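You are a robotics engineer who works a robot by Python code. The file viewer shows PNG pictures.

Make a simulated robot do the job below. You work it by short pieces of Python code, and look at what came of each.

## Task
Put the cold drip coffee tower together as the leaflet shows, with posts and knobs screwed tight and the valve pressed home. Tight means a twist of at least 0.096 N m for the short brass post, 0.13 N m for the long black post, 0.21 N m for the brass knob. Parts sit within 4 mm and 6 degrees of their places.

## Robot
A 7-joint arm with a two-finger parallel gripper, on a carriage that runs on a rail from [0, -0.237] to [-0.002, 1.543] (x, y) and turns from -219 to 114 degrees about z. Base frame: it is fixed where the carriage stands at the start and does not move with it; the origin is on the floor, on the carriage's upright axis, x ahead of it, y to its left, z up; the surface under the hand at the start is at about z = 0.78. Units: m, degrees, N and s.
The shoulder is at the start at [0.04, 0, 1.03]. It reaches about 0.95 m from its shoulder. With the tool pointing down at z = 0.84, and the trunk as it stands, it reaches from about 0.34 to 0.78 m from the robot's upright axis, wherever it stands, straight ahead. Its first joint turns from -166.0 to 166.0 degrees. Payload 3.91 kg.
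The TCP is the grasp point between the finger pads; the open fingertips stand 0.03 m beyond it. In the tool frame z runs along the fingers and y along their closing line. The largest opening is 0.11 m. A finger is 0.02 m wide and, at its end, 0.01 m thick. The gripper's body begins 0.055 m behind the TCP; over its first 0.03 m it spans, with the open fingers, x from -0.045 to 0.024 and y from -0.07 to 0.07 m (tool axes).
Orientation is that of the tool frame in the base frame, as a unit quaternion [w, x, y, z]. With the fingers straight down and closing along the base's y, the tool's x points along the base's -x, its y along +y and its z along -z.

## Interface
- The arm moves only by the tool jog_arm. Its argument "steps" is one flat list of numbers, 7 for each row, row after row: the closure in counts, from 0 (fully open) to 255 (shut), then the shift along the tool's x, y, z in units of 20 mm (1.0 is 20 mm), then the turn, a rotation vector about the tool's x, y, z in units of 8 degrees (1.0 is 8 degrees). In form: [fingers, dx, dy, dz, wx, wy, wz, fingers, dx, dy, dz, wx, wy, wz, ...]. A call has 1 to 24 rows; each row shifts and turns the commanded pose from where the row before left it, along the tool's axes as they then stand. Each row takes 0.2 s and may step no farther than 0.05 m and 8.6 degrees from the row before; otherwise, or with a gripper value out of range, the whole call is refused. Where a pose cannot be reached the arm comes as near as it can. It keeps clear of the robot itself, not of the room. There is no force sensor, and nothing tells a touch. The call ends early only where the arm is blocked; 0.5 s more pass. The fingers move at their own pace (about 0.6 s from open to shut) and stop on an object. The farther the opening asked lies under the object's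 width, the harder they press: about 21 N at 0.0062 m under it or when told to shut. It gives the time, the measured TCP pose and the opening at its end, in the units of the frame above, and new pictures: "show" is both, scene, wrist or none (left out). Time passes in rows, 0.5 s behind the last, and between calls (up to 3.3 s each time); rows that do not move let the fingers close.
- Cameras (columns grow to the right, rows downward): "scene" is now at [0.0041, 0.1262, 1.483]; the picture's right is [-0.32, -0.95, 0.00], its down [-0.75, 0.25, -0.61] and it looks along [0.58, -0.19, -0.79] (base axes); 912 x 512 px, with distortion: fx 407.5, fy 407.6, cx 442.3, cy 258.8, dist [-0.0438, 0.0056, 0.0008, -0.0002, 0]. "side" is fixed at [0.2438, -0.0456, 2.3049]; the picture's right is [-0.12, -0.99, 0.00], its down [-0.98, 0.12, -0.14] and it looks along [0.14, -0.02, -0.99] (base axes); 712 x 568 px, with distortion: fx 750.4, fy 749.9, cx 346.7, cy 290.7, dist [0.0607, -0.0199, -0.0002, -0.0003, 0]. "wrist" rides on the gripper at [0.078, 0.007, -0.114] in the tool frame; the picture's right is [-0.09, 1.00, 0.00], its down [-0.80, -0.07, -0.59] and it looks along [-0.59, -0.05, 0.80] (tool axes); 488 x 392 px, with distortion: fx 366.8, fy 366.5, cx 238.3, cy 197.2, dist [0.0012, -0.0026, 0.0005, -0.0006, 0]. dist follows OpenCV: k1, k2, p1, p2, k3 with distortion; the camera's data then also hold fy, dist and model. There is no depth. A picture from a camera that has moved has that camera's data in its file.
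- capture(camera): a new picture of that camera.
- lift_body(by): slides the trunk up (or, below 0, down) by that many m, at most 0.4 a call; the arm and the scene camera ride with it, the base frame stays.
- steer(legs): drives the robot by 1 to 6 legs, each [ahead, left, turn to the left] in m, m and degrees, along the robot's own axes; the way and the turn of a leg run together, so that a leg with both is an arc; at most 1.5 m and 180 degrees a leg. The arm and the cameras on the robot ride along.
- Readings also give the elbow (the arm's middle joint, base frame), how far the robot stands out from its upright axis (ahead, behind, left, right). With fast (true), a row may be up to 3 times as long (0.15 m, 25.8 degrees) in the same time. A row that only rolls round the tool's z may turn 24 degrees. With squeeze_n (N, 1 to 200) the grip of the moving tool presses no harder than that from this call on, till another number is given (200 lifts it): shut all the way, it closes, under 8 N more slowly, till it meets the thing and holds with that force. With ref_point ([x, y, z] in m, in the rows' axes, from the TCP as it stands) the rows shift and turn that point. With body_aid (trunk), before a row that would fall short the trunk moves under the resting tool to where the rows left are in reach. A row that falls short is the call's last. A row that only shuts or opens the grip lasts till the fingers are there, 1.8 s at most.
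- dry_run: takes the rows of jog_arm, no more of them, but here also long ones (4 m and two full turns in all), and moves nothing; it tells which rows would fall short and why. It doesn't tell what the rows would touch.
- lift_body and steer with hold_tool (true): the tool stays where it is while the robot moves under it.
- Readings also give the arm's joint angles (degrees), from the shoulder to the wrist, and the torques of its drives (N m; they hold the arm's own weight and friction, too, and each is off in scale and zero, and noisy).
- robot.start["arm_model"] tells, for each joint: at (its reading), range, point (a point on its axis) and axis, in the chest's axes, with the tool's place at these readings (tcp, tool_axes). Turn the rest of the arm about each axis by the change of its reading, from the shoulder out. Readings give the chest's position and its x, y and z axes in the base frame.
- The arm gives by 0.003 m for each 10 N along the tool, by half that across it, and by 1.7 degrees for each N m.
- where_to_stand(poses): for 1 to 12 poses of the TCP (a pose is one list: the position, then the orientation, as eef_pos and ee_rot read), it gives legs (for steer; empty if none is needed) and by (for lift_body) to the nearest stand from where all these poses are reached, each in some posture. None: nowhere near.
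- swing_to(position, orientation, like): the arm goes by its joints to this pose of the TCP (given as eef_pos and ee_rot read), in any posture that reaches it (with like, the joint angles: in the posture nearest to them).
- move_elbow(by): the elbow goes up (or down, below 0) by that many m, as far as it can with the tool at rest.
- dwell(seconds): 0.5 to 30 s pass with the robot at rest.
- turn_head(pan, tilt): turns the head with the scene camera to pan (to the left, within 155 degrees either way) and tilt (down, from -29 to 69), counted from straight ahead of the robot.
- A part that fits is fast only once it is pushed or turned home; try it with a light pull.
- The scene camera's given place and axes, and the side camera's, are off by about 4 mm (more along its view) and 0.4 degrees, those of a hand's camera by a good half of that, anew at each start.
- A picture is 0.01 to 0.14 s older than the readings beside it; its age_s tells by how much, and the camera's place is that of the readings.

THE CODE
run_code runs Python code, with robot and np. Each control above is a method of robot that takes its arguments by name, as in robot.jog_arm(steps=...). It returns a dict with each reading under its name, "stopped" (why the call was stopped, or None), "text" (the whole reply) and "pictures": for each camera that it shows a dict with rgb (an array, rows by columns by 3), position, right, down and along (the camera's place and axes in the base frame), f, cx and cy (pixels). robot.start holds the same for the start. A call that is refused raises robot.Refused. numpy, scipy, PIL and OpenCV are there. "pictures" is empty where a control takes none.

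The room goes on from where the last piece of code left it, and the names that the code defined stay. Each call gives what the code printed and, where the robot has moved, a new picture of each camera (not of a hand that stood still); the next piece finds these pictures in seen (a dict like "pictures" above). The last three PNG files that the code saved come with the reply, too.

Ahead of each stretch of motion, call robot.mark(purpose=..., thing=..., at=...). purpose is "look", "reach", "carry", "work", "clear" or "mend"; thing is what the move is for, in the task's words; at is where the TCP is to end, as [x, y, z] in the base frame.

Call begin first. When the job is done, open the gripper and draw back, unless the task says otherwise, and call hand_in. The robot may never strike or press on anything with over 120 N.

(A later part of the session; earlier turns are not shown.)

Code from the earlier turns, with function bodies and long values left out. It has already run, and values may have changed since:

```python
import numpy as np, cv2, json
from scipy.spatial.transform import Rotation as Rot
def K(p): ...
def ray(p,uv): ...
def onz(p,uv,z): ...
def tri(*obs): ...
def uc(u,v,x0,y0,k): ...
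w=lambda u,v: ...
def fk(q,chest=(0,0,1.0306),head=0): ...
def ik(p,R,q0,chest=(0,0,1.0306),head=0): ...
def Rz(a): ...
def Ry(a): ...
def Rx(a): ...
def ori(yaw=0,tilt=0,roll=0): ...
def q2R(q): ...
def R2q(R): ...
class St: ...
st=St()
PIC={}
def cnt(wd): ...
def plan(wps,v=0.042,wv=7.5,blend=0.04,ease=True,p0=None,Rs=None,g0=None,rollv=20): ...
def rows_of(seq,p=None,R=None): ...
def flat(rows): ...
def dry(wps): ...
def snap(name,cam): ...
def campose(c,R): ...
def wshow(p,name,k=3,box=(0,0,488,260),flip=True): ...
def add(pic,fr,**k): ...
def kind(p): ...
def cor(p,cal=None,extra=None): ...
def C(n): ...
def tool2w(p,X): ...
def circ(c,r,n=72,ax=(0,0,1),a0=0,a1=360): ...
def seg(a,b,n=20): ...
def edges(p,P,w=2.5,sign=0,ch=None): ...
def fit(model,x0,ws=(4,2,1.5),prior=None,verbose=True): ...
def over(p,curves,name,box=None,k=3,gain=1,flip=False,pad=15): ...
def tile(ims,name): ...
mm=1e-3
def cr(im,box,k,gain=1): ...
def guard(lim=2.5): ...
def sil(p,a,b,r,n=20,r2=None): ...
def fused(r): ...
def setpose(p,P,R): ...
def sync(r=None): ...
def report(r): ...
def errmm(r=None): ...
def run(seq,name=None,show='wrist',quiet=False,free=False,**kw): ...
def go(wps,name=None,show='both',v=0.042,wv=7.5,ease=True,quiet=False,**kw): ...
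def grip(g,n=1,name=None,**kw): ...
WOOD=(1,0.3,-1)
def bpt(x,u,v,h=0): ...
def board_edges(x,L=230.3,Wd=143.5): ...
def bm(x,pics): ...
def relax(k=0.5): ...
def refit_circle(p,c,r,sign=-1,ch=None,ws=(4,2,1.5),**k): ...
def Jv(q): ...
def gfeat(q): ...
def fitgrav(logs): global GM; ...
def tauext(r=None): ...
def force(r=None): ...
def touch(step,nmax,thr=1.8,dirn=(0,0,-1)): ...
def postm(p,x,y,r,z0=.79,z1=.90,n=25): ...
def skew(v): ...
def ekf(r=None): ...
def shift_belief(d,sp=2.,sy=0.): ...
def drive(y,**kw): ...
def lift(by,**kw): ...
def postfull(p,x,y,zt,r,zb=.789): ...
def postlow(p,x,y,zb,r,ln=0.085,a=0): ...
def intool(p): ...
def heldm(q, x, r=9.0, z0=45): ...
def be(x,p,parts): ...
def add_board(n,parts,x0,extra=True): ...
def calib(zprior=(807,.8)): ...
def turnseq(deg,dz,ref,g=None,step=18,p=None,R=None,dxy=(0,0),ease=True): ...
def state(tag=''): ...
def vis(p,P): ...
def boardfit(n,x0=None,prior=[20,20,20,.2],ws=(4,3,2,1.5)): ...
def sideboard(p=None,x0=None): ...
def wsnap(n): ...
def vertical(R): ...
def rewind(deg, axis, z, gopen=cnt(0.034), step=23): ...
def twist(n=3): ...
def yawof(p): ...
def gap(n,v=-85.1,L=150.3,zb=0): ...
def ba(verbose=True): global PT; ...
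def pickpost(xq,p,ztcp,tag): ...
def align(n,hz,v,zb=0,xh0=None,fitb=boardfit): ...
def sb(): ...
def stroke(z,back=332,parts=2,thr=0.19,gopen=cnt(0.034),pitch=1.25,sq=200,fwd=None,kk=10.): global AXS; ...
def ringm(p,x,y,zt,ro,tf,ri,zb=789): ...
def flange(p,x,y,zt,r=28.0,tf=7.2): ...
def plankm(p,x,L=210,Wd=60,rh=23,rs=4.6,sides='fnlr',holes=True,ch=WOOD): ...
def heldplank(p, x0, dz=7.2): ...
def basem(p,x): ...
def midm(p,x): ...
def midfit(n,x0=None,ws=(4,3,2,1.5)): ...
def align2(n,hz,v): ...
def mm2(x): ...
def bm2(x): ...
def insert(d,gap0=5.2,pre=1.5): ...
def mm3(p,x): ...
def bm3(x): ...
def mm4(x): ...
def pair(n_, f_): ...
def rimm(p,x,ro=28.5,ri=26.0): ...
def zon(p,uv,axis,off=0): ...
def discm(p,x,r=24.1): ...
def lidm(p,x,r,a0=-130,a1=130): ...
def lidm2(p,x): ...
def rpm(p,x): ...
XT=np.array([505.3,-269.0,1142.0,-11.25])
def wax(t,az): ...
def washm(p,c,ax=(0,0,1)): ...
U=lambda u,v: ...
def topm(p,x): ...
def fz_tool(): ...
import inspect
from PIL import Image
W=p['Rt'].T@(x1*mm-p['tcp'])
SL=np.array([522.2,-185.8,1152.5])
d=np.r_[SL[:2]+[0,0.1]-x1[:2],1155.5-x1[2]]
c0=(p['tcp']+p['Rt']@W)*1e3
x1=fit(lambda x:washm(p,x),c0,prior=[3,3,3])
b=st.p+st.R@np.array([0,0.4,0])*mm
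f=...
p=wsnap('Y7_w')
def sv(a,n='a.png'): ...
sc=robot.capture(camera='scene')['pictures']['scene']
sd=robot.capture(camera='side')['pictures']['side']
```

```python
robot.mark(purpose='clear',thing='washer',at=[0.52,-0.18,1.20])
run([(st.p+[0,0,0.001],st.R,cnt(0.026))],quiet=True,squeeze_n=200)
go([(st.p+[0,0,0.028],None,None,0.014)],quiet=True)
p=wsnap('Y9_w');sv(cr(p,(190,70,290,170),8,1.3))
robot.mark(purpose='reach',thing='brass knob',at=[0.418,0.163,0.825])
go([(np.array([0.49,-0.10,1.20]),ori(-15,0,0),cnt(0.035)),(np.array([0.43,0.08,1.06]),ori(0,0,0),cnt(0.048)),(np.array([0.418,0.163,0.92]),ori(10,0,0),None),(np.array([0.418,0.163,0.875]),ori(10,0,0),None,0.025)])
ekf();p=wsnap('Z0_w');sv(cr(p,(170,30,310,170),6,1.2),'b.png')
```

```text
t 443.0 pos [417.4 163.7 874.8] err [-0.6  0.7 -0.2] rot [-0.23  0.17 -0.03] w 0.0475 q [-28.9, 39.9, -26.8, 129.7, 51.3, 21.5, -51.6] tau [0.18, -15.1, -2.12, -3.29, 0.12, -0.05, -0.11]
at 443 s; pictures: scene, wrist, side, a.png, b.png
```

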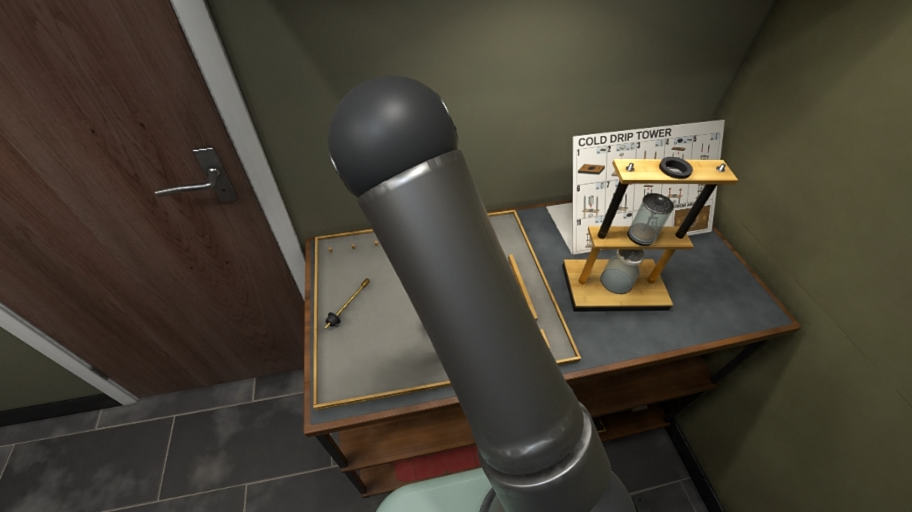

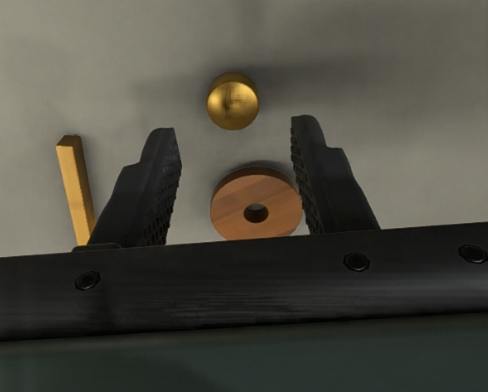

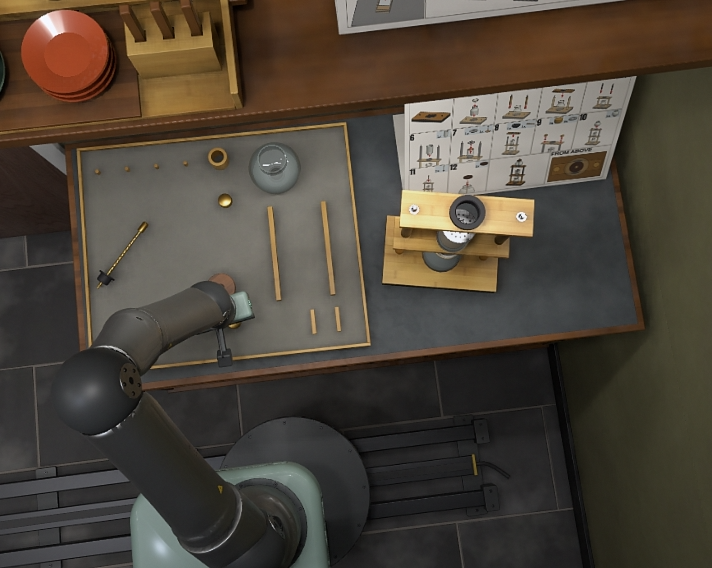

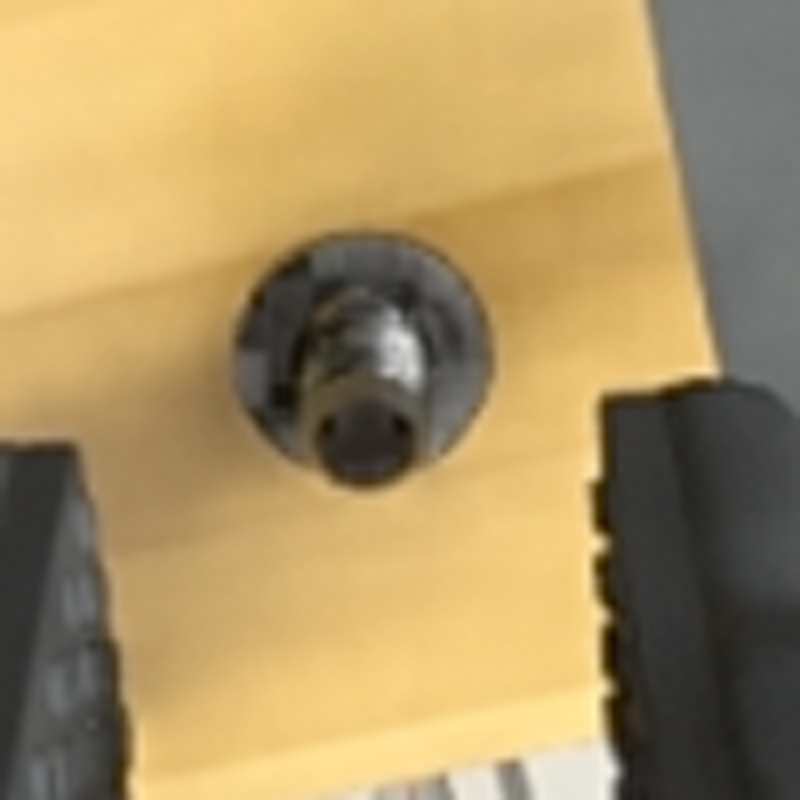

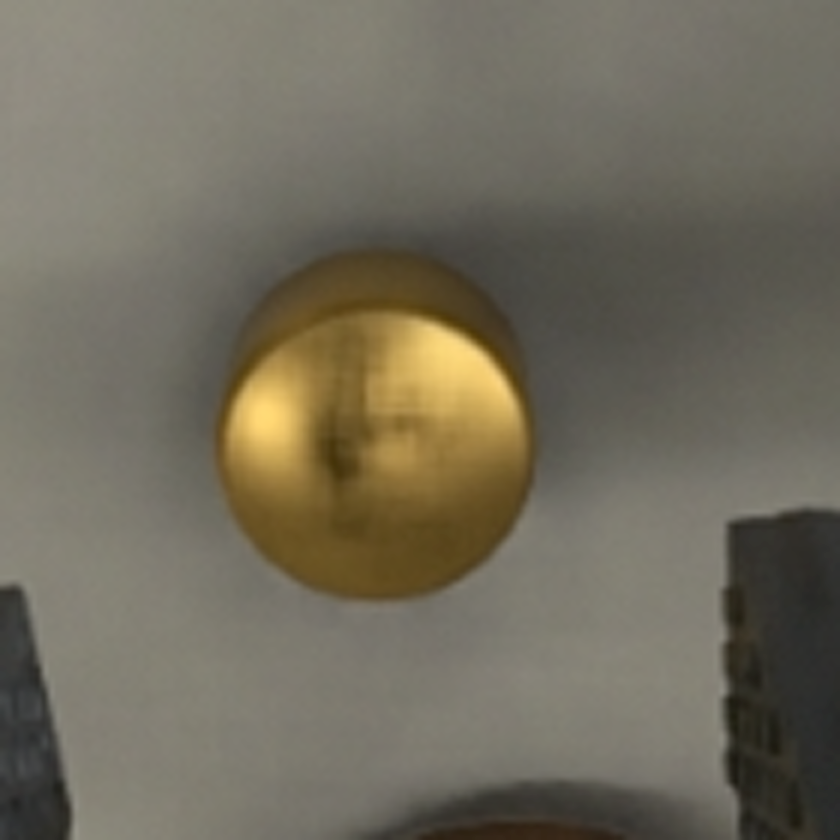

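```python
def azim(p,c): 
    d=p['position'][:2]-np.array(c[:2])*mm;return np.degrees(np.arctan2(d[1],d[0]))
def knobm(p,c,r,h,rb=None):
    a=azim(p,c);c=np.array(c,float);rb=rb or r
    return [(p,circ(c*mm,rb*mm,24,a0=a-65,a1=a+65),0),(p,circ((c+[0,0,h])*mm,r*mm,40,a0=a+85,a1=a+275),0),(p,circ((c+[0,0,h])*mm,r*mm,24,a0=a-70,a1=a+70),0)]
c=onz(p,(170+377/6,30+450/6),0.806)*1e3;print(c)
xk=fit(lambda x:knobm(p,[x[0],x[1],789],x[2],x[3]),[c[0],c[1],14,17],ws=(3,2,1.5))
over(p,[m[1] for m in knobm(p,[xk[0],xk[1],789],xk[2],xk[3])],'a.png',(195,60,275,140),10,1.3)
# left stud again from the last picture
q=C('Y9_w');xs=fit(lambda x:[(q,circ(np.array(x)*mm,.0079,40,a0=azim(q,x)-120,a1=azim(q,x)+120),0)],[522.2,-185.7,1143],prior=[3,3,1])
# wooden lid
cl=onz(p,(256,207),0.806)*1e3;print(cl)
sv(cr(p,(195,150,320,250),8,1.3),'b.png')
```

```text
[418.0219 162.6935 806.    ]
fit [418.85 162.53  13.23  17.44] n 88 med 0.22
a.png box (195, 60, 275, 140) k 10
fit [ 520.45 -185.27 1147.04] n 43 med 0.14
[483.6233 181.9616 806.    ]
at 443 s; pictures: a.png, b.png
```

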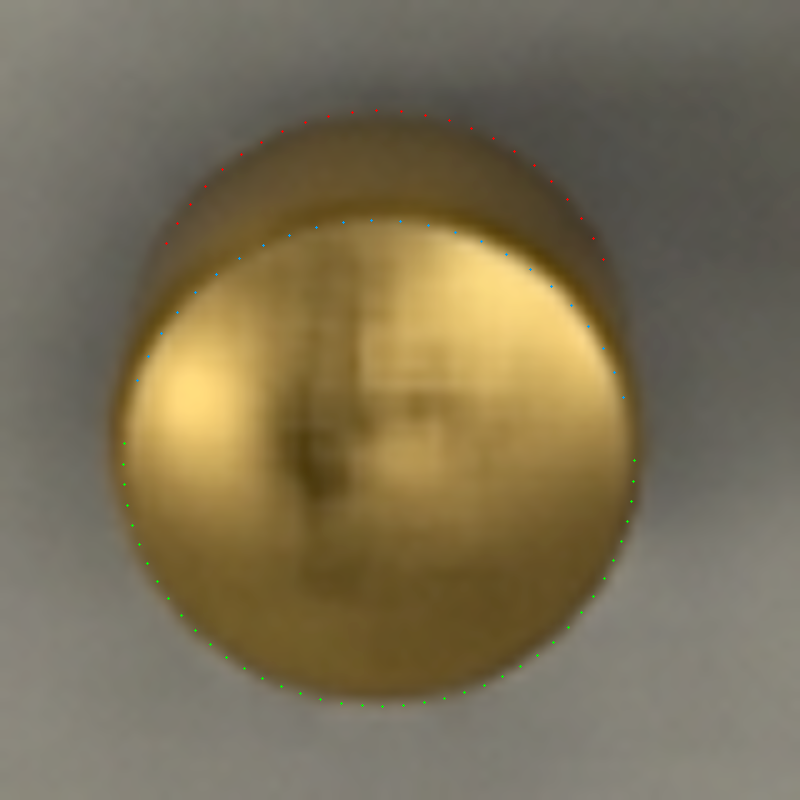

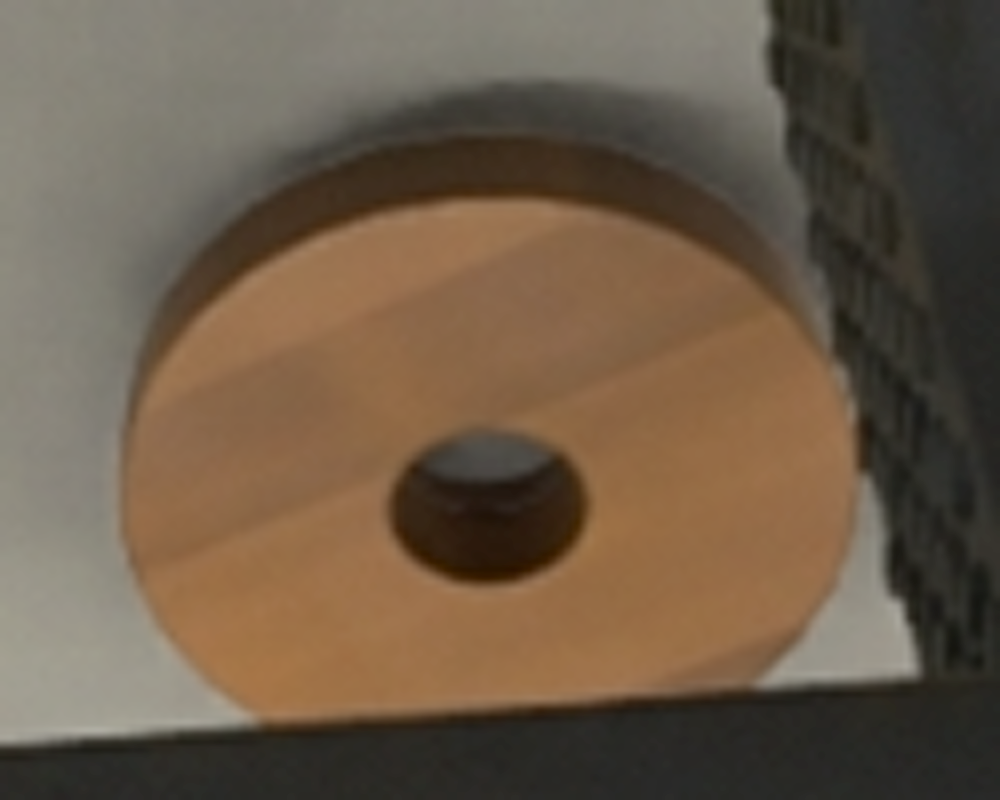

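```python
go([(np.array([0.4188,0.1625,0.845]),None,cnt(0.044),0.02),(np.array([0.4188,0.1625,0.8225]),None,None,0.012)],quiet=True)
state('a');guard();p=wsnap('Z1_w')
def knobm2(p,c,r,h):
    a=azim(p,c);c=np.array(c,float);s=sil(p,(c+[0,0,2])*mm,(c+[0,0,h-4])*mm,r*mm,8)
    return [(p,circ(c*mm,r*mm,24,a0=a-65,a1=a+65),0),(p,s[0],0),(p,s[1],0)]
over(p,[m[1] for m in knobm(p,[xk[0],xk[1],789],14,xk[3])],'a.png',(180,90,290,210),7,1.6)
```

```text
a j7 -61.1 z 823.1 err [ 0.2 -0.8  0.6] yawerr 0.02 F [ 0.72  0.43 -1.64 -0.06  0.21] t7 0.06 w 0.0445
a.png box (180, 90, 290, 210) k 7
at 444 s; pictures: scene, wrist, side, a.png
```

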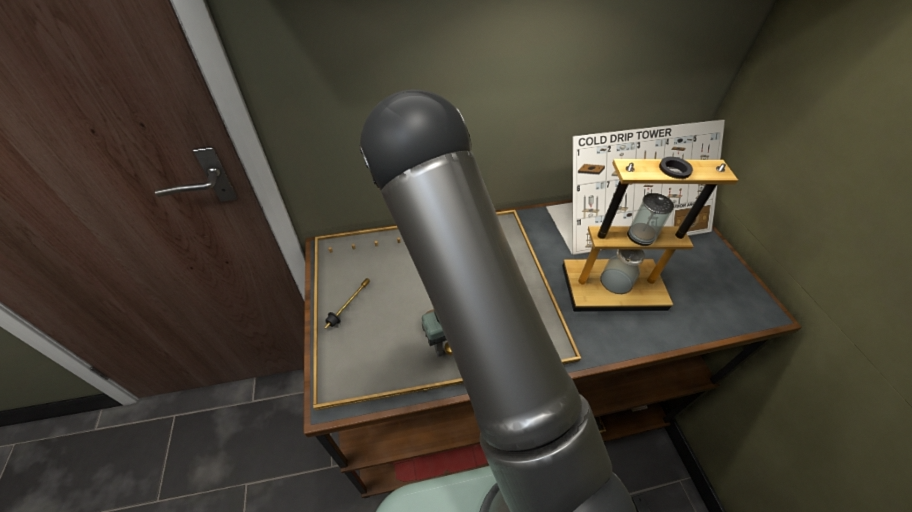

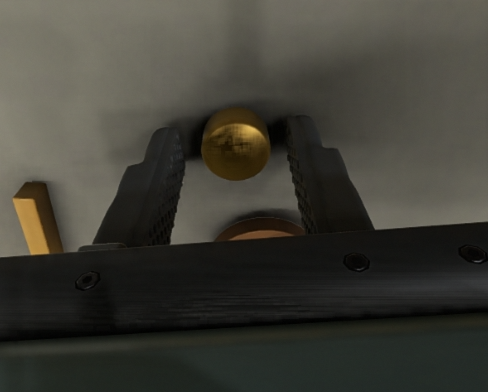

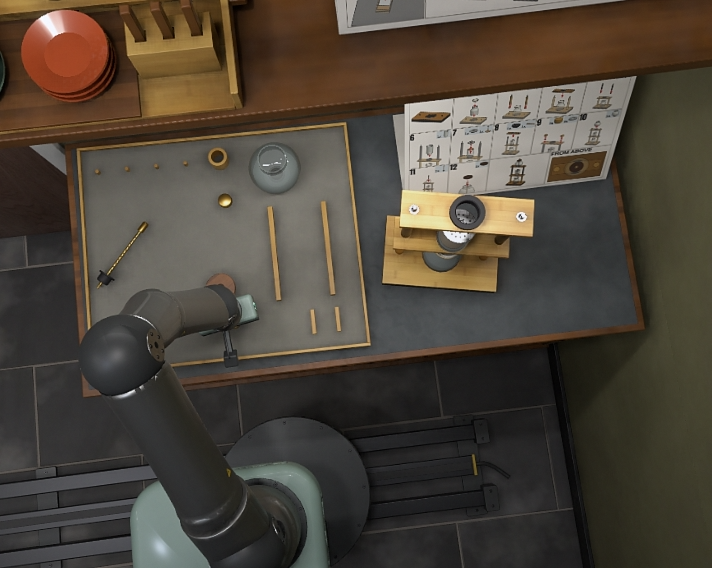

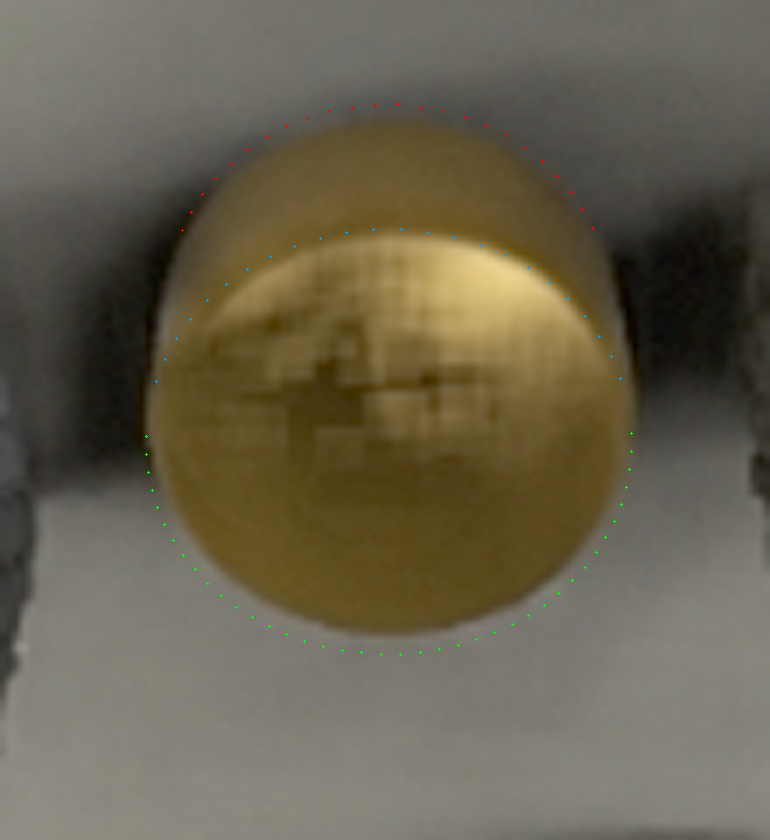

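```python
CH=[1,0.3,-1.3]
def knobm3(p,c,h=16.,rt=13.,rb=14.,hs=14.):
    a=azim(p,c);c=np.array(c,float);s=sil(p,(c+[0,0,4])*mm,(c+[0,0,hs])*mm,14*mm,8)
    return [(p,circ(c*mm,rb*mm,24,a0=a-65,a1=a+65),0,CH),(p,circ((c+[0,0,h])*mm,rt*mm,40,a0=a+105,a1=a+255),0,CH),(p,circ((c+[0,0,h])*mm,rt*mm,24,a0=a-55,a1=a+55),0),(p,s[0],0,CH),(p,s[1],0,CH)]
p0=C('Z0_w')
for q in (p0,p):
    xk=fit(lambda x:knobm3(q,x[:3],x[3],x[4],x[5]),[419,162.5,790,16,13,14],ws=(3,2,1.5),prior=[3,3,3,3,1,1])
xk=fit(lambda x:knobm3(p,x[:3],x[3],x[4],x[5])+knobm3(p0,x[:3],x[3],x[4],x[5]),[419,162.5,790,16,13,14],ws=(3,2,1.5),prior=[3,3,3,3,1,1])
print(p['Rt'].T@(xk[:3]*mm-p['tcp'])*1e3)
over(p,[m[1] for m in knobm3(p,xk[:3],*xk[3:])],'a.png',(180,90,290,210),7,1.6)
```

```text
fit [422.67 162.66 782.44  14.45  13.81  14.64] n 108 med 0.2
fit [418.77 162.72 791.71  13.89  13.2   14.03] n 109 med 0.22
fit [419.79 162.67 789.16  14.69  13.32  13.99] n 207 med 0.25
[-1.2197  0.5576 34.3797]
a.png box (180, 90, 290, 210) k 7
at 444 s; pictures: a.png
```

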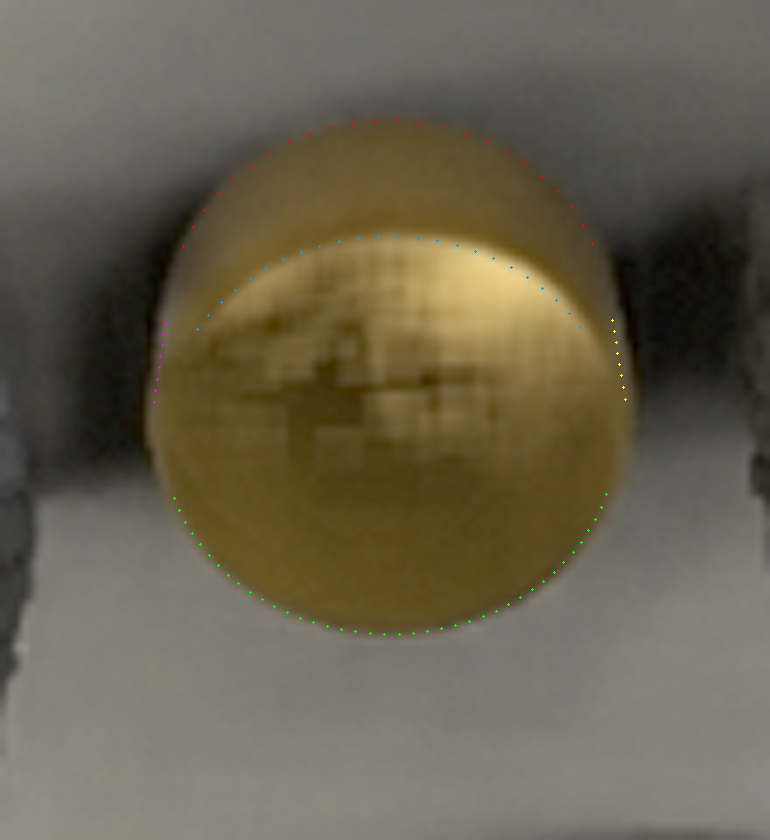

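```python
run([(st.p+st.R@np.array([-0.9,0.5,1.0])*mm,st.R,st.g),],quiet=True)
run([(st.p,st.R,255)],quiet=True,squeeze_n=200);state('shut')
p=wsnap('Z2_w')
def knobm4(p,c,h=14.7,rt=13.3,rb=14.):
    a=azim(p,c);c=np.array(c,float)
    return [(p,circ(c*mm,rb*mm,24,a0=a-55,a1=a+55),0,CH),(p,circ((c+[0,0,h])*mm,rt*mm,40,a0=a+115,a1=a+245),0,CH),(p,circ((c+[0,0,h])*mm,rt*mm,24,a0=a-55,a1=a+55),0)]
xk2=fit(lambda x:knobm4(p,x),xk[:3],ws=(3,2,1.5),prior=[3,3,.3])
KW=p['Rt'].T@(xk2*mm-p['tcp']);print(KW*1e3,p['tcp'])
over(p,[m[1] for m in knobm4(p,xk2)],'a.png',(180,90,290,210),7,1.6)
```

```text
shut j7 -61.1 z 823.1 err [ 0.1 -1.8  1.6] yawerr 0.06 F [-0.62 -0.77 -1.2   0.17 -0.12] t7 -0.05 w 0.0269
fit [419.65 161.3  790.16] n 91 med 0.16
[ 0.0163 -0.1318 33.0487] [0.4197 0.1613 0.8232]
a.png box (180, 90, 290, 210) k 7
at 446 s; pictures: scene, wrist, side, a.png
```

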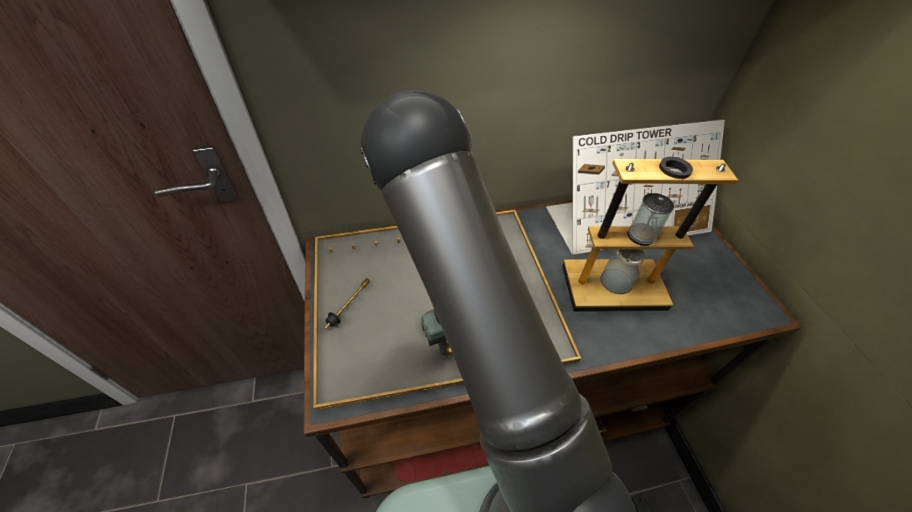

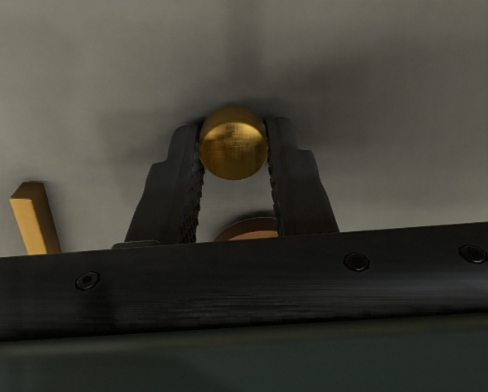

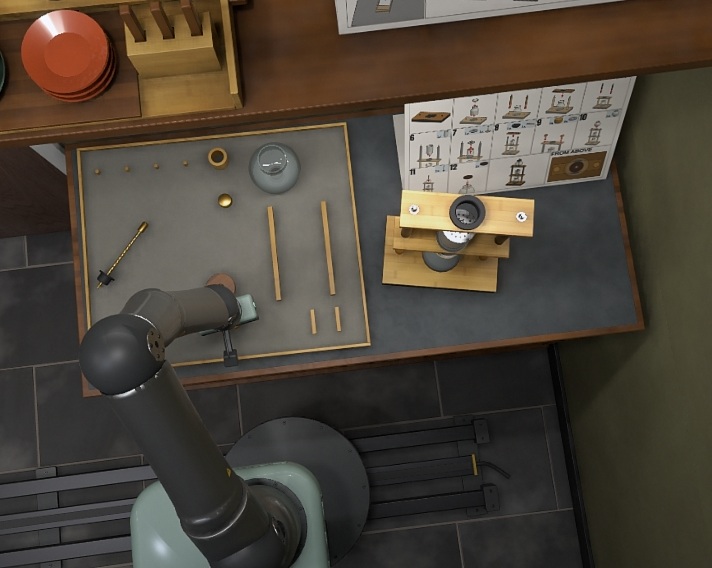

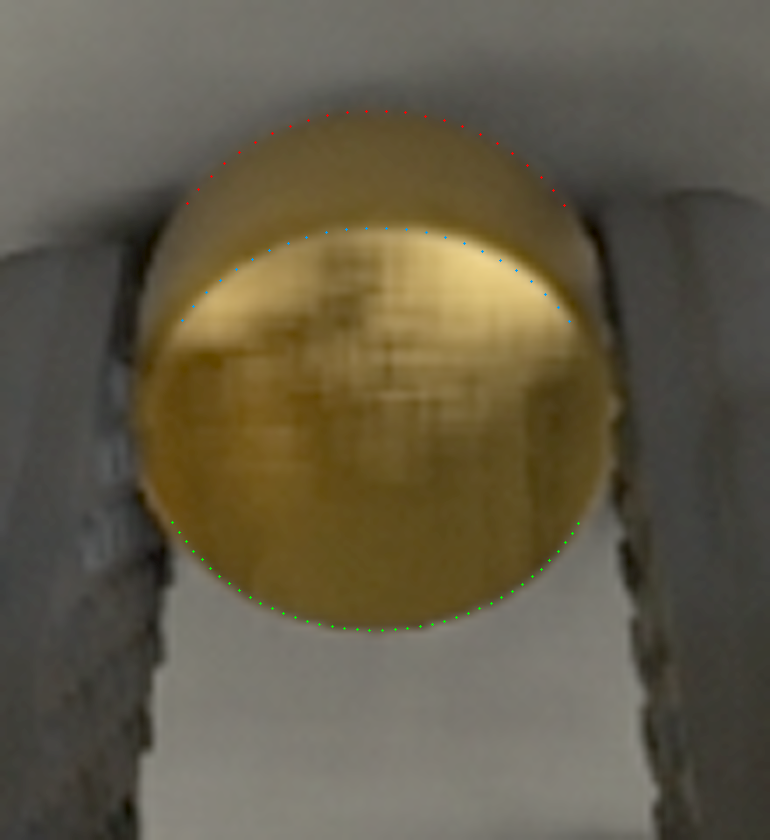

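```python
robot.mark(purpose='carry',thing='brass knob',at=[0.488,-0.353,1.182])
SR=np.array([488.3,-352.8,1152.5])
go([(np.array([0.42,0.16,0.86]),None,None,0.025),(np.array([0.42,0.11,1.0]),ori(35,0,0),None),(np.array([0.425,-0.04,1.17]),ori(68,0,0),None),(np.array([0.46,-0.25,1.222]),ori(92,0,0),None),(np.array([0.488,-0.3528,1.218]),ori(102,0,0),None,0.03)])
ekf();p=wsnap('Z3_w')
c0=(p['tcp']+p['Rt']@KW)*1e3
xk2=fit(lambda x:knobm4(p,x),c0,ws=(3,2,1.5),prior=[3,3,.1]);print(p['Rt'].T@(xk2*mm-p['tcp'])*1e3)
over(p,[m[1] for m in knobm4(p,xk2)]+[circ(SR*mm,.004,24),circ(np.r_[SR[:2],1143.5]*mm,.0079,24)],'a.png',(180,60,290,190),7,1.3)
```

```text
t 450.3 pos [ 486.9 -354.2 1218.7] err [-1.1 -1.4  0.7] rot [ 0.16 -0.33 -0.04] w 0.0269 q [35.0, 48.9, -34.9, 41.9, 26.0, 94.3, -159.4] tau [-0.2, -23.26, -3.1, -8.35, 0.02, -0.2, -0.07]
fit [ 487.85 -355.03 1187.06] n 74 med 0.24
[ 0.5679 -0.0552 31.7224]
a.png box (180, 60, 290, 190) k 7
at 450 s; pictures: scene, wrist, side, a.png
```

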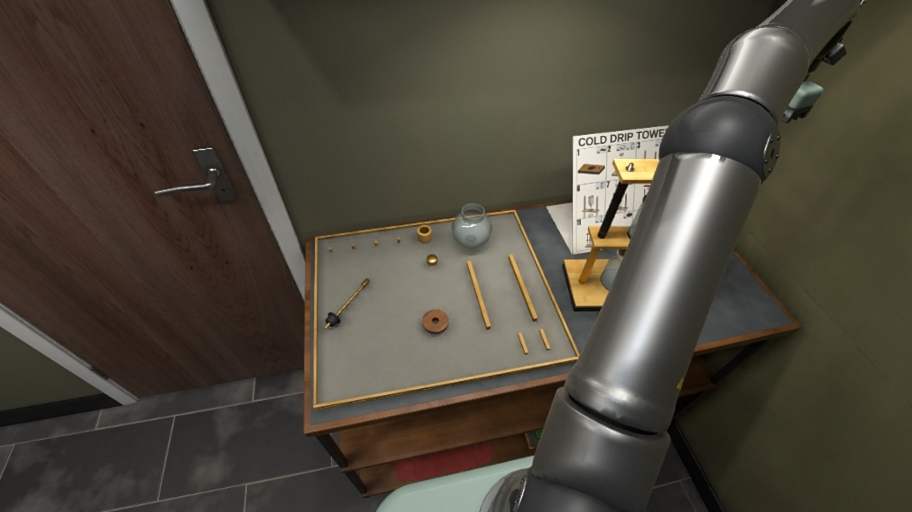

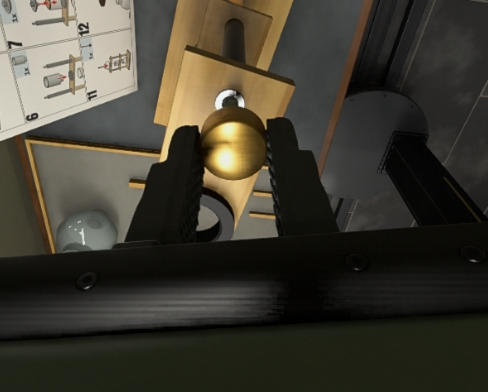

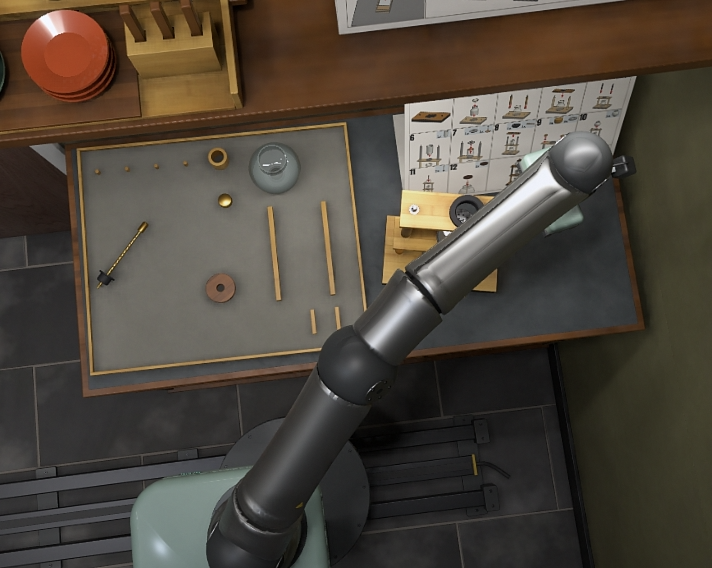

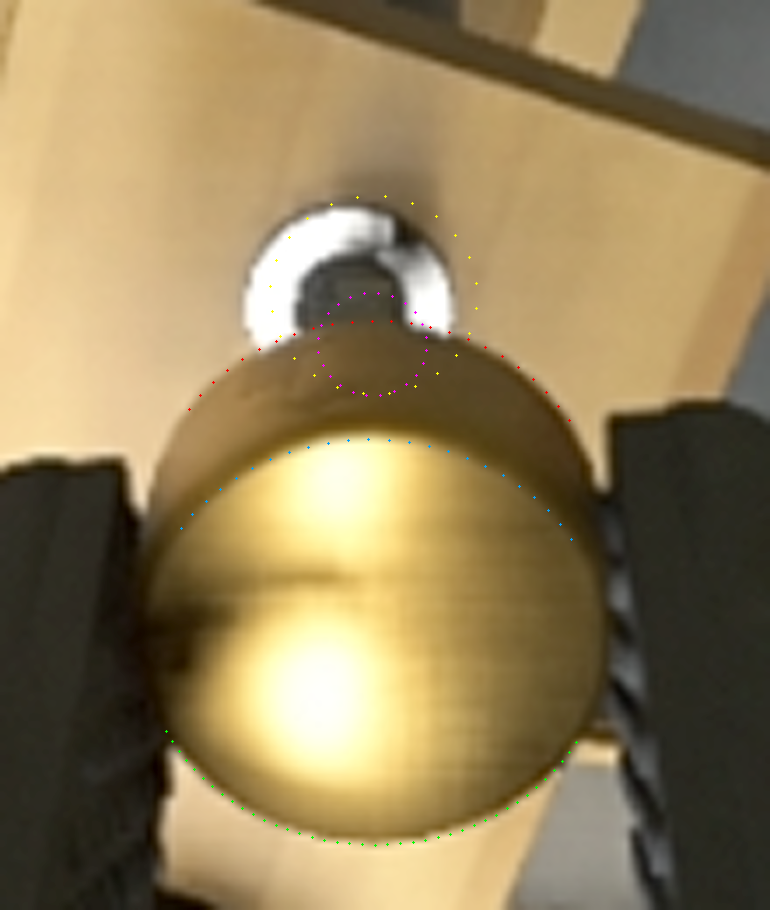

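```python
def studm(q,c,sp=105):
    a=azim(q,c);c=np.array(c,float)
    return [(q,circ(c*mm,.0080,36,a0=a-sp,a1=a+sp),0)]
def stud2(q,c):
    a=azim(q,c);c=np.array(c,float)
    return [(q,circ(c*mm,.0042,20,a0=a-100,a1=a+100),0)]
c=onz(p,(180+350/7,60+302/7),1.1435)*1e3;print(c)
xs=fit(lambda x:studm(p,[x[0],x[1],1143.3]),c[:2],ws=(2,1.5))
xs2=fit(lambda x:stud2(p,[x[0],x[1],1143.3]),c[:2],ws=(2,1.5))
over(p,[m[1] for m in studm(p,np.r_[xs,1143.3])+stud2(p,np.r_[xs2,1143.3])],'a.png',(205,80,255,120),16,1.0)
print(p['tcp'],st.p,np.degrees(Rot.from_matrix(p['Rt']@vertical(p['Rt']).T).as_rotvec()), np.degrees(Rot.from_matrix(st.R@vertical(st.R).T).as_rotvec()))
print(sb())
```

```text
[ 489.7989 -351.985  1143.5   ]
fit [ 490.1  -351.25] n 35 med 0.2
fit [ 489.96 -351.87] n 18 med 0.11
a.png box (205, 80, 255, 120) k 16
[ 0.4875 -0.3546  1.2188] [ 0.4873 -0.3536  1.2184] [ 0.1819 -0.3801 -0.0004] [ 0.0094 -0.0244 -0.    ]
[ 506.12 -269.29  -11.14]
at 450 s; pictures: a.png
```

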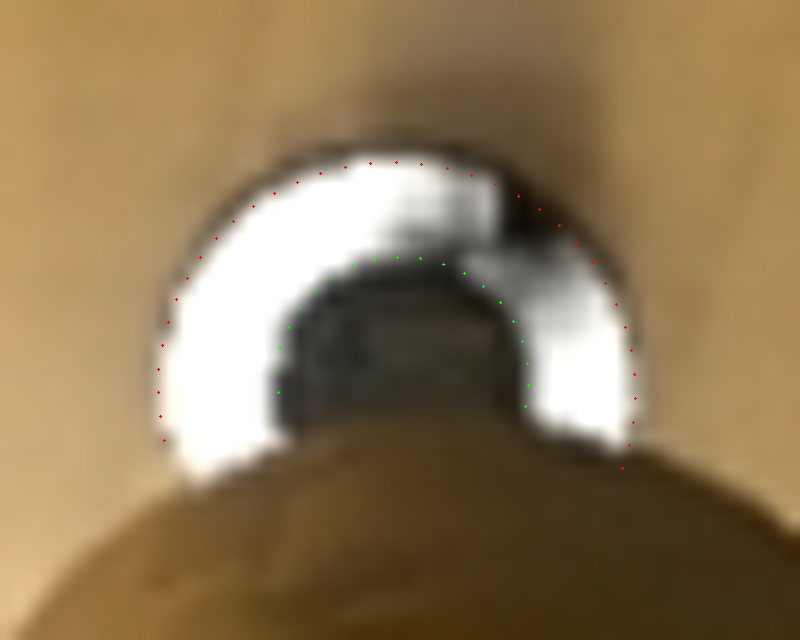

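```python
pA=p
go([(np.array([0.4892,-0.3522,1.190]),st.R@Rz(-5.0),None,0.012)],quiet=True);state('a')
p=wsnap('Z4_w');print(p['tcp'],np.degrees(Rot.from_matrix(p['Rt']@vertical(p['Rt']).T).as_rotvec()))
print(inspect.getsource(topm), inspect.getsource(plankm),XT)
def endm(q,X):
    return plankm(q,X)
```

```text
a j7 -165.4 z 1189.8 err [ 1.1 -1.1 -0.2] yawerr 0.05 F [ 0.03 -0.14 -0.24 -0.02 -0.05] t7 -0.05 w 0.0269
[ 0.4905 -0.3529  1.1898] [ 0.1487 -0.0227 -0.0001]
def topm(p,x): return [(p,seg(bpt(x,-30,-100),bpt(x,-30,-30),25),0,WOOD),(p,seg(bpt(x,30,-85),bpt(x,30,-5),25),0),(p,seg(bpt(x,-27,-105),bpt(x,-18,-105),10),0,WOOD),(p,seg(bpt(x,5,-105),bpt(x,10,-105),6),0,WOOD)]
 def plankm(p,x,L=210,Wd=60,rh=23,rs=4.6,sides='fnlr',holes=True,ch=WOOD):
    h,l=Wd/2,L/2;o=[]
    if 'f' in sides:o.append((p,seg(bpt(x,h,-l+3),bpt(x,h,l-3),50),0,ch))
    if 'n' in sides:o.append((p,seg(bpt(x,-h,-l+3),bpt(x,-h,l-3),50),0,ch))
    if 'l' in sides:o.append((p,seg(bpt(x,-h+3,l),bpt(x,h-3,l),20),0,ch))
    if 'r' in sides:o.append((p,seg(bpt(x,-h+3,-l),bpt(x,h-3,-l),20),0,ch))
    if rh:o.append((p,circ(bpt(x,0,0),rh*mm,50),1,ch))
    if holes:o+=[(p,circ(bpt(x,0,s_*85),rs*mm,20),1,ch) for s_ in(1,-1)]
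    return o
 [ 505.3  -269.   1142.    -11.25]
at 451 s; pictures: scene, wrist, side
```

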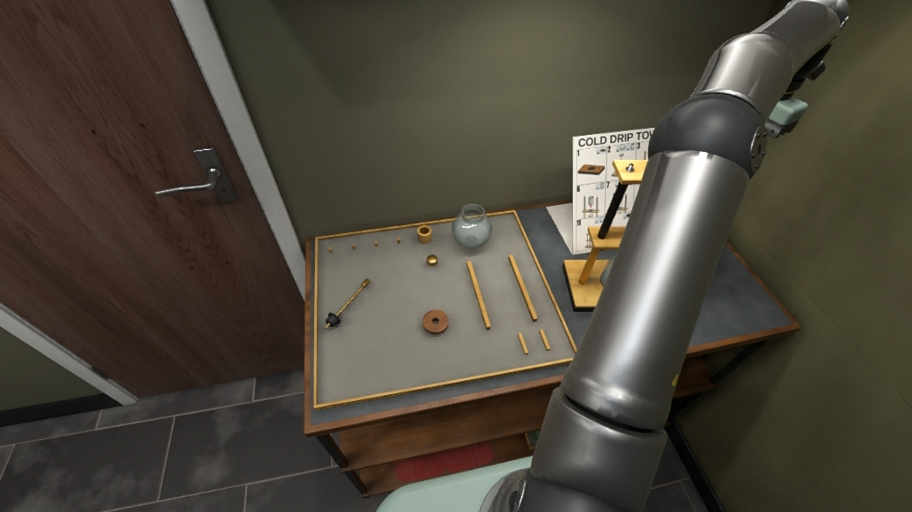

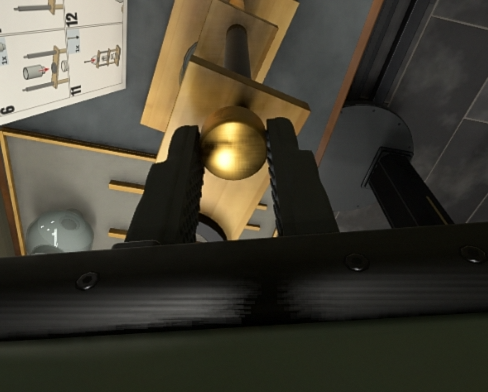

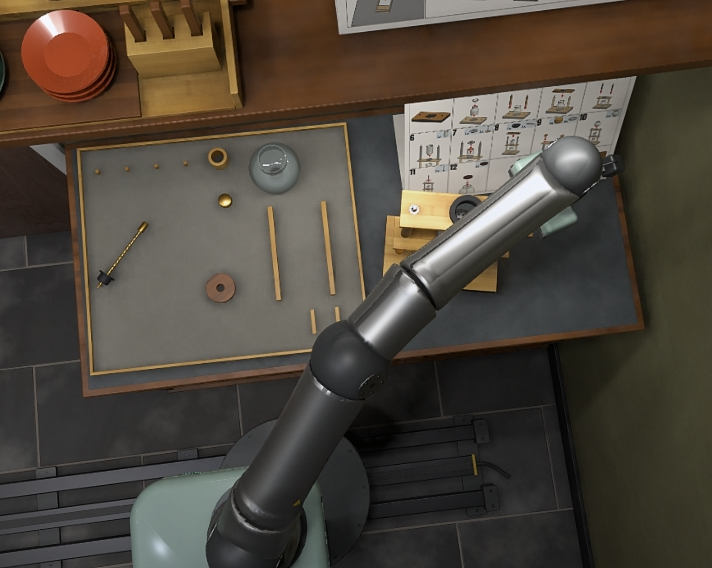

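```python
def endm(q,x):
    X=[x[0],x[1],1141.7,x[2]]
    return [(q,seg(bpt(X,30,-102),bpt(X,30,-60),25),0,WOOD),(q,seg(bpt(X,-27,-105),bpt(X,27,-105),25),0),(q,seg(bpt(X,-30,-102),bpt(X,-30,-88),10),0,WOOD)]
XA=fit(lambda x:endm(pA,x),[507,-268,-11.25],ws=(3,2,1.5),prior=[5,5,.1])
XBb=fit(lambda x:endm(p,x),[507,-268,-11.25],ws=(3,2,1.5),prior=[5,5,.1])
sA=bpt([XA[0],XA[1],1141.7,XA[2]],0,-85)*1e3;sB=bpt([XBb[0],XBb[1],1141.7,XBb[2]],0,-85)*1e3
print(sA,sB,'stud now',xs2+sB[:2]-sA[:2],'knob',(p['tcp']+p['Rt']@KW)*1e3)
over(pA,[m[1] for m in endm(pA,XA)],'a.png',(150,30,330,170),5,1.2)
over(p,[m[1] for m in endm(p,XBb)],'b.png',(150,30,330,170),5,1.2)
```

```text
fit [ 506.13 -267.41  -11.32] n 63 med 0.12
fit [ 505.87 -267.57  -11.27] n 61 med 0.13
[ 489.4506 -350.7605 1141.7   ] [ 489.2647 -350.9327 1141.7   ] stud now [ 489.7698 -352.0418] knob [ 490.6883 -352.8262 1156.7109]
a.png box (150, 30, 330, 170) k 5
b.png box (150, 30, 330, 170) k 5
at 451 s; pictures: a.png, b.png
```

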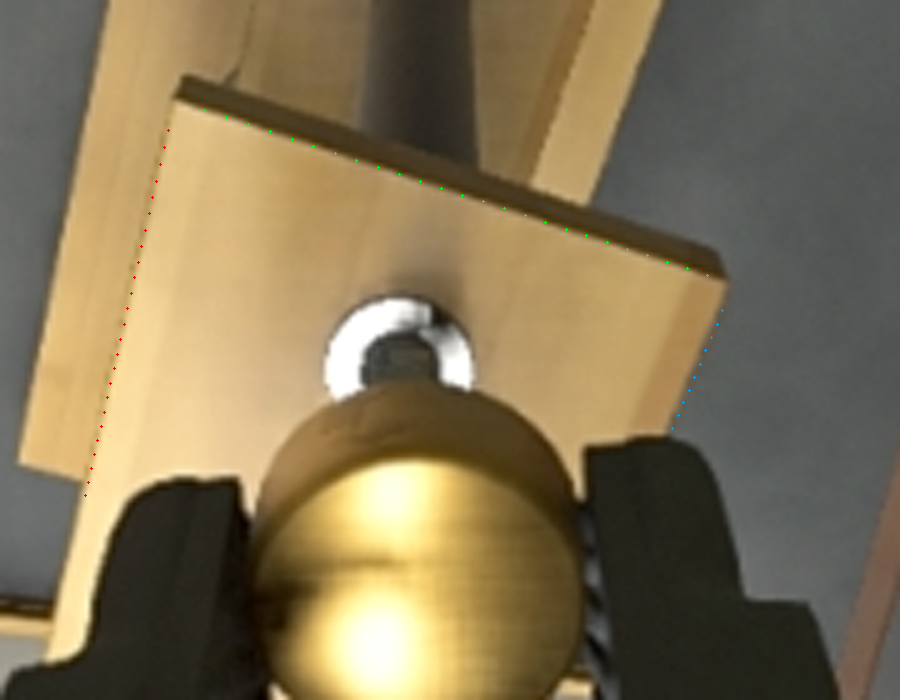

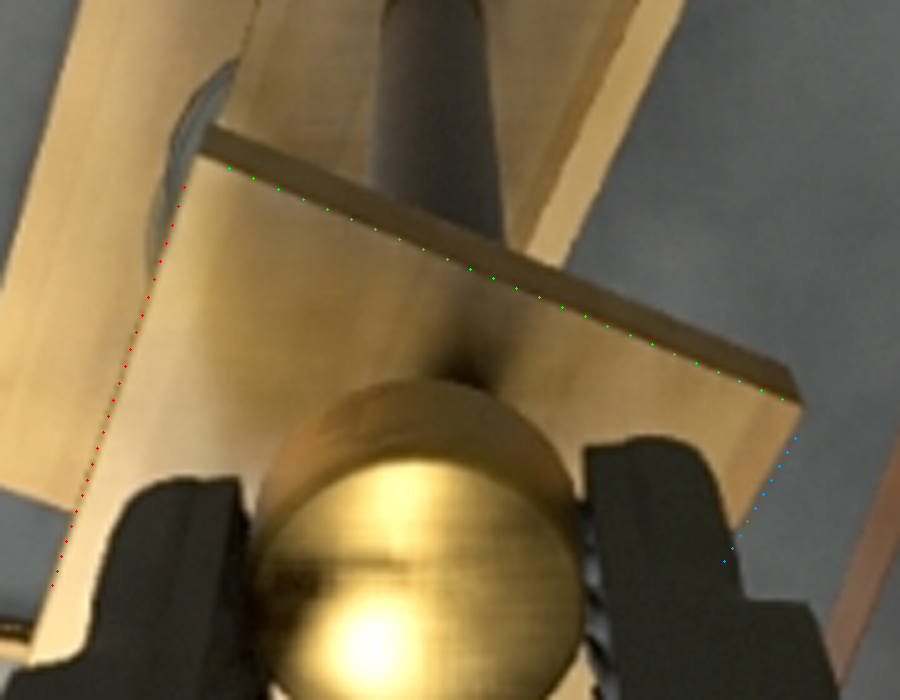

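```python
b=st.p+np.array([-0.9,0.9,0])*mm
go([(b+[0,0,-0.003],),(b+[0,0,-0.006],)],v=0.004,quiet=True);f=state('in')
if f[2]<2.5: print(touch(1.3,6,thr=2.0))
state()
```

```text
in j7 -165.5 z 1186.5 err [ 0.1 -0.9  2.5] yawerr 0.12 F [ 0.55 -2.4   4.65  0.15  0.05] t7 0.04 w 0.0269
 j7 -165.5 z 1186.5 err [ 0.1 -0.9  2.5] yawerr 0.12 F [ 0.55 -2.4   4.65  0.15  0.05] t7 0.04 w 0.0269
at 452 s; pictures: scene, wrist, side
```

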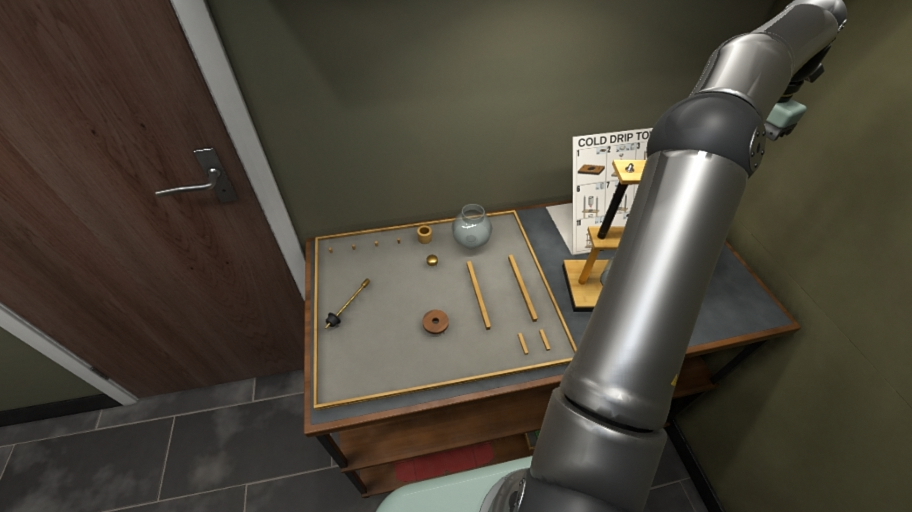

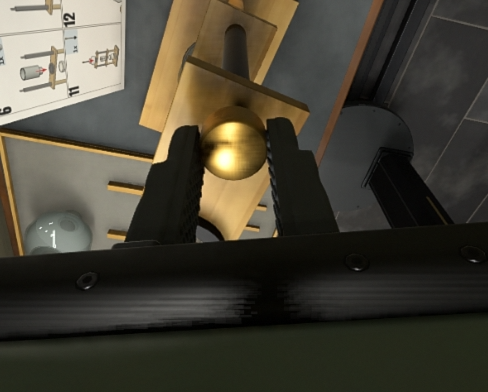

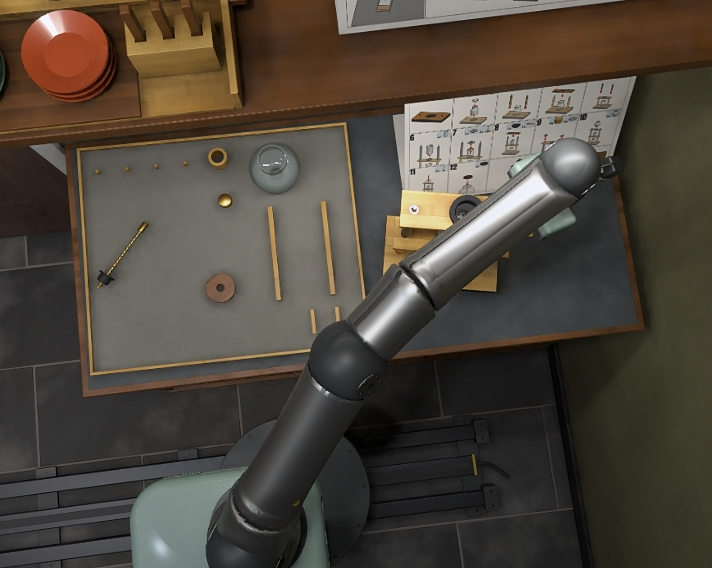

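```python
p=wsnap('Z5_w')
def endm2(q,x):
    X=[x[0],x[1],x[3],x[2]]
    return [(q,seg(bpt(X,30,-102),bpt(X,30,-60),25),0,WOOD),(q,seg(bpt(X,-27,-105),bpt(X,27,-105),25),0),(q,seg(bpt(X,-30,-102),bpt(X,-30,-88),14),0,WOOD)]
for q in (pA,C('Z4_w'),p):
    X=fit(lambda x:endm(q,x),[506,-267.5,-11.25],ws=(3,2,1.5),prior=[5,5,.1]);s1=bpt([X[0],X[1],1141.7,X[2]],0,-85)*1e3
    X=fit(lambda x:endm2(q,x),[506,-267.5,-11.25,1141.7],ws=(3,2,1.5),prior=[5,5,.1,5]);s2=bpt([X[0],X[1],X[3],X[2]],0,-85)*1e3
    c0=(q['tcp']+q['Rt']@KW)*1e3
    k=fit(lambda x:knobm4(q,x),c0,ws=(3,2,1.5),prior=[3,3,.01])
    print('hole',s1,s2,'knob',c0,k, q['Rt'].T@(k*mm-q['tcp'])*1e3)
over(p,[m[1] for m in endm2(p,X)+knobm4(p,k)],'a.png',(150,30,330,190),5,1.2)
```

```text
fit [ 506.13 -267.41  -11.32] n 63 med 0.12
fit [ 506.36 -266.87  -11.35 1139.7 ] n 68 med 0.03
fit [ 487.64 -354.39 1185.74] n 74 med 0.23
hole [ 489.4535 -350.7609 1141.7   ] [ 489.622  -350.2046 1139.7027] knob [ 487.8178 -354.4697 1185.7389] [ 487.6416 -354.3879 1185.7404] [-0.1004  0.0235 33.0463]
fit [ 505.89 -267.57  -11.28] n 60 med 0.13
fit [ 506.01 -267.    -11.29 1139.86] n 65 med 0.12
fit [ 490.54 -352.74 1156.71] n 76 med 0.26
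hole [ 489.2696 -350.933  1141.7   ] [ 489.3747 -350.3573 1139.8626] knob [ 490.6883 -352.8262 1156.7109] [ 490.5381 -352.7371 1156.7126] [-0.1128 -0.0141 33.0471]
fit [ 505.67 -267.53  -11.31] n 60 med 0.17
fit [ 505.82 -267.11  -11.38 1140.35] n 64 med 0.12
fit [ 488.98 -352.32 1153.75] n 72 med 0.27
hole [ 489.0088 -350.8812 1141.7   ] [ 489.044  -350.4414 1140.3481] knob [ 489.1898 -352.3707 1153.7504] [ 488.9842 -352.3166 1153.7518] [-0.0953  0.0492 33.0473]
a.png box (150, 30, 330, 190) k 5
at 452 s; pictures: a.png
```

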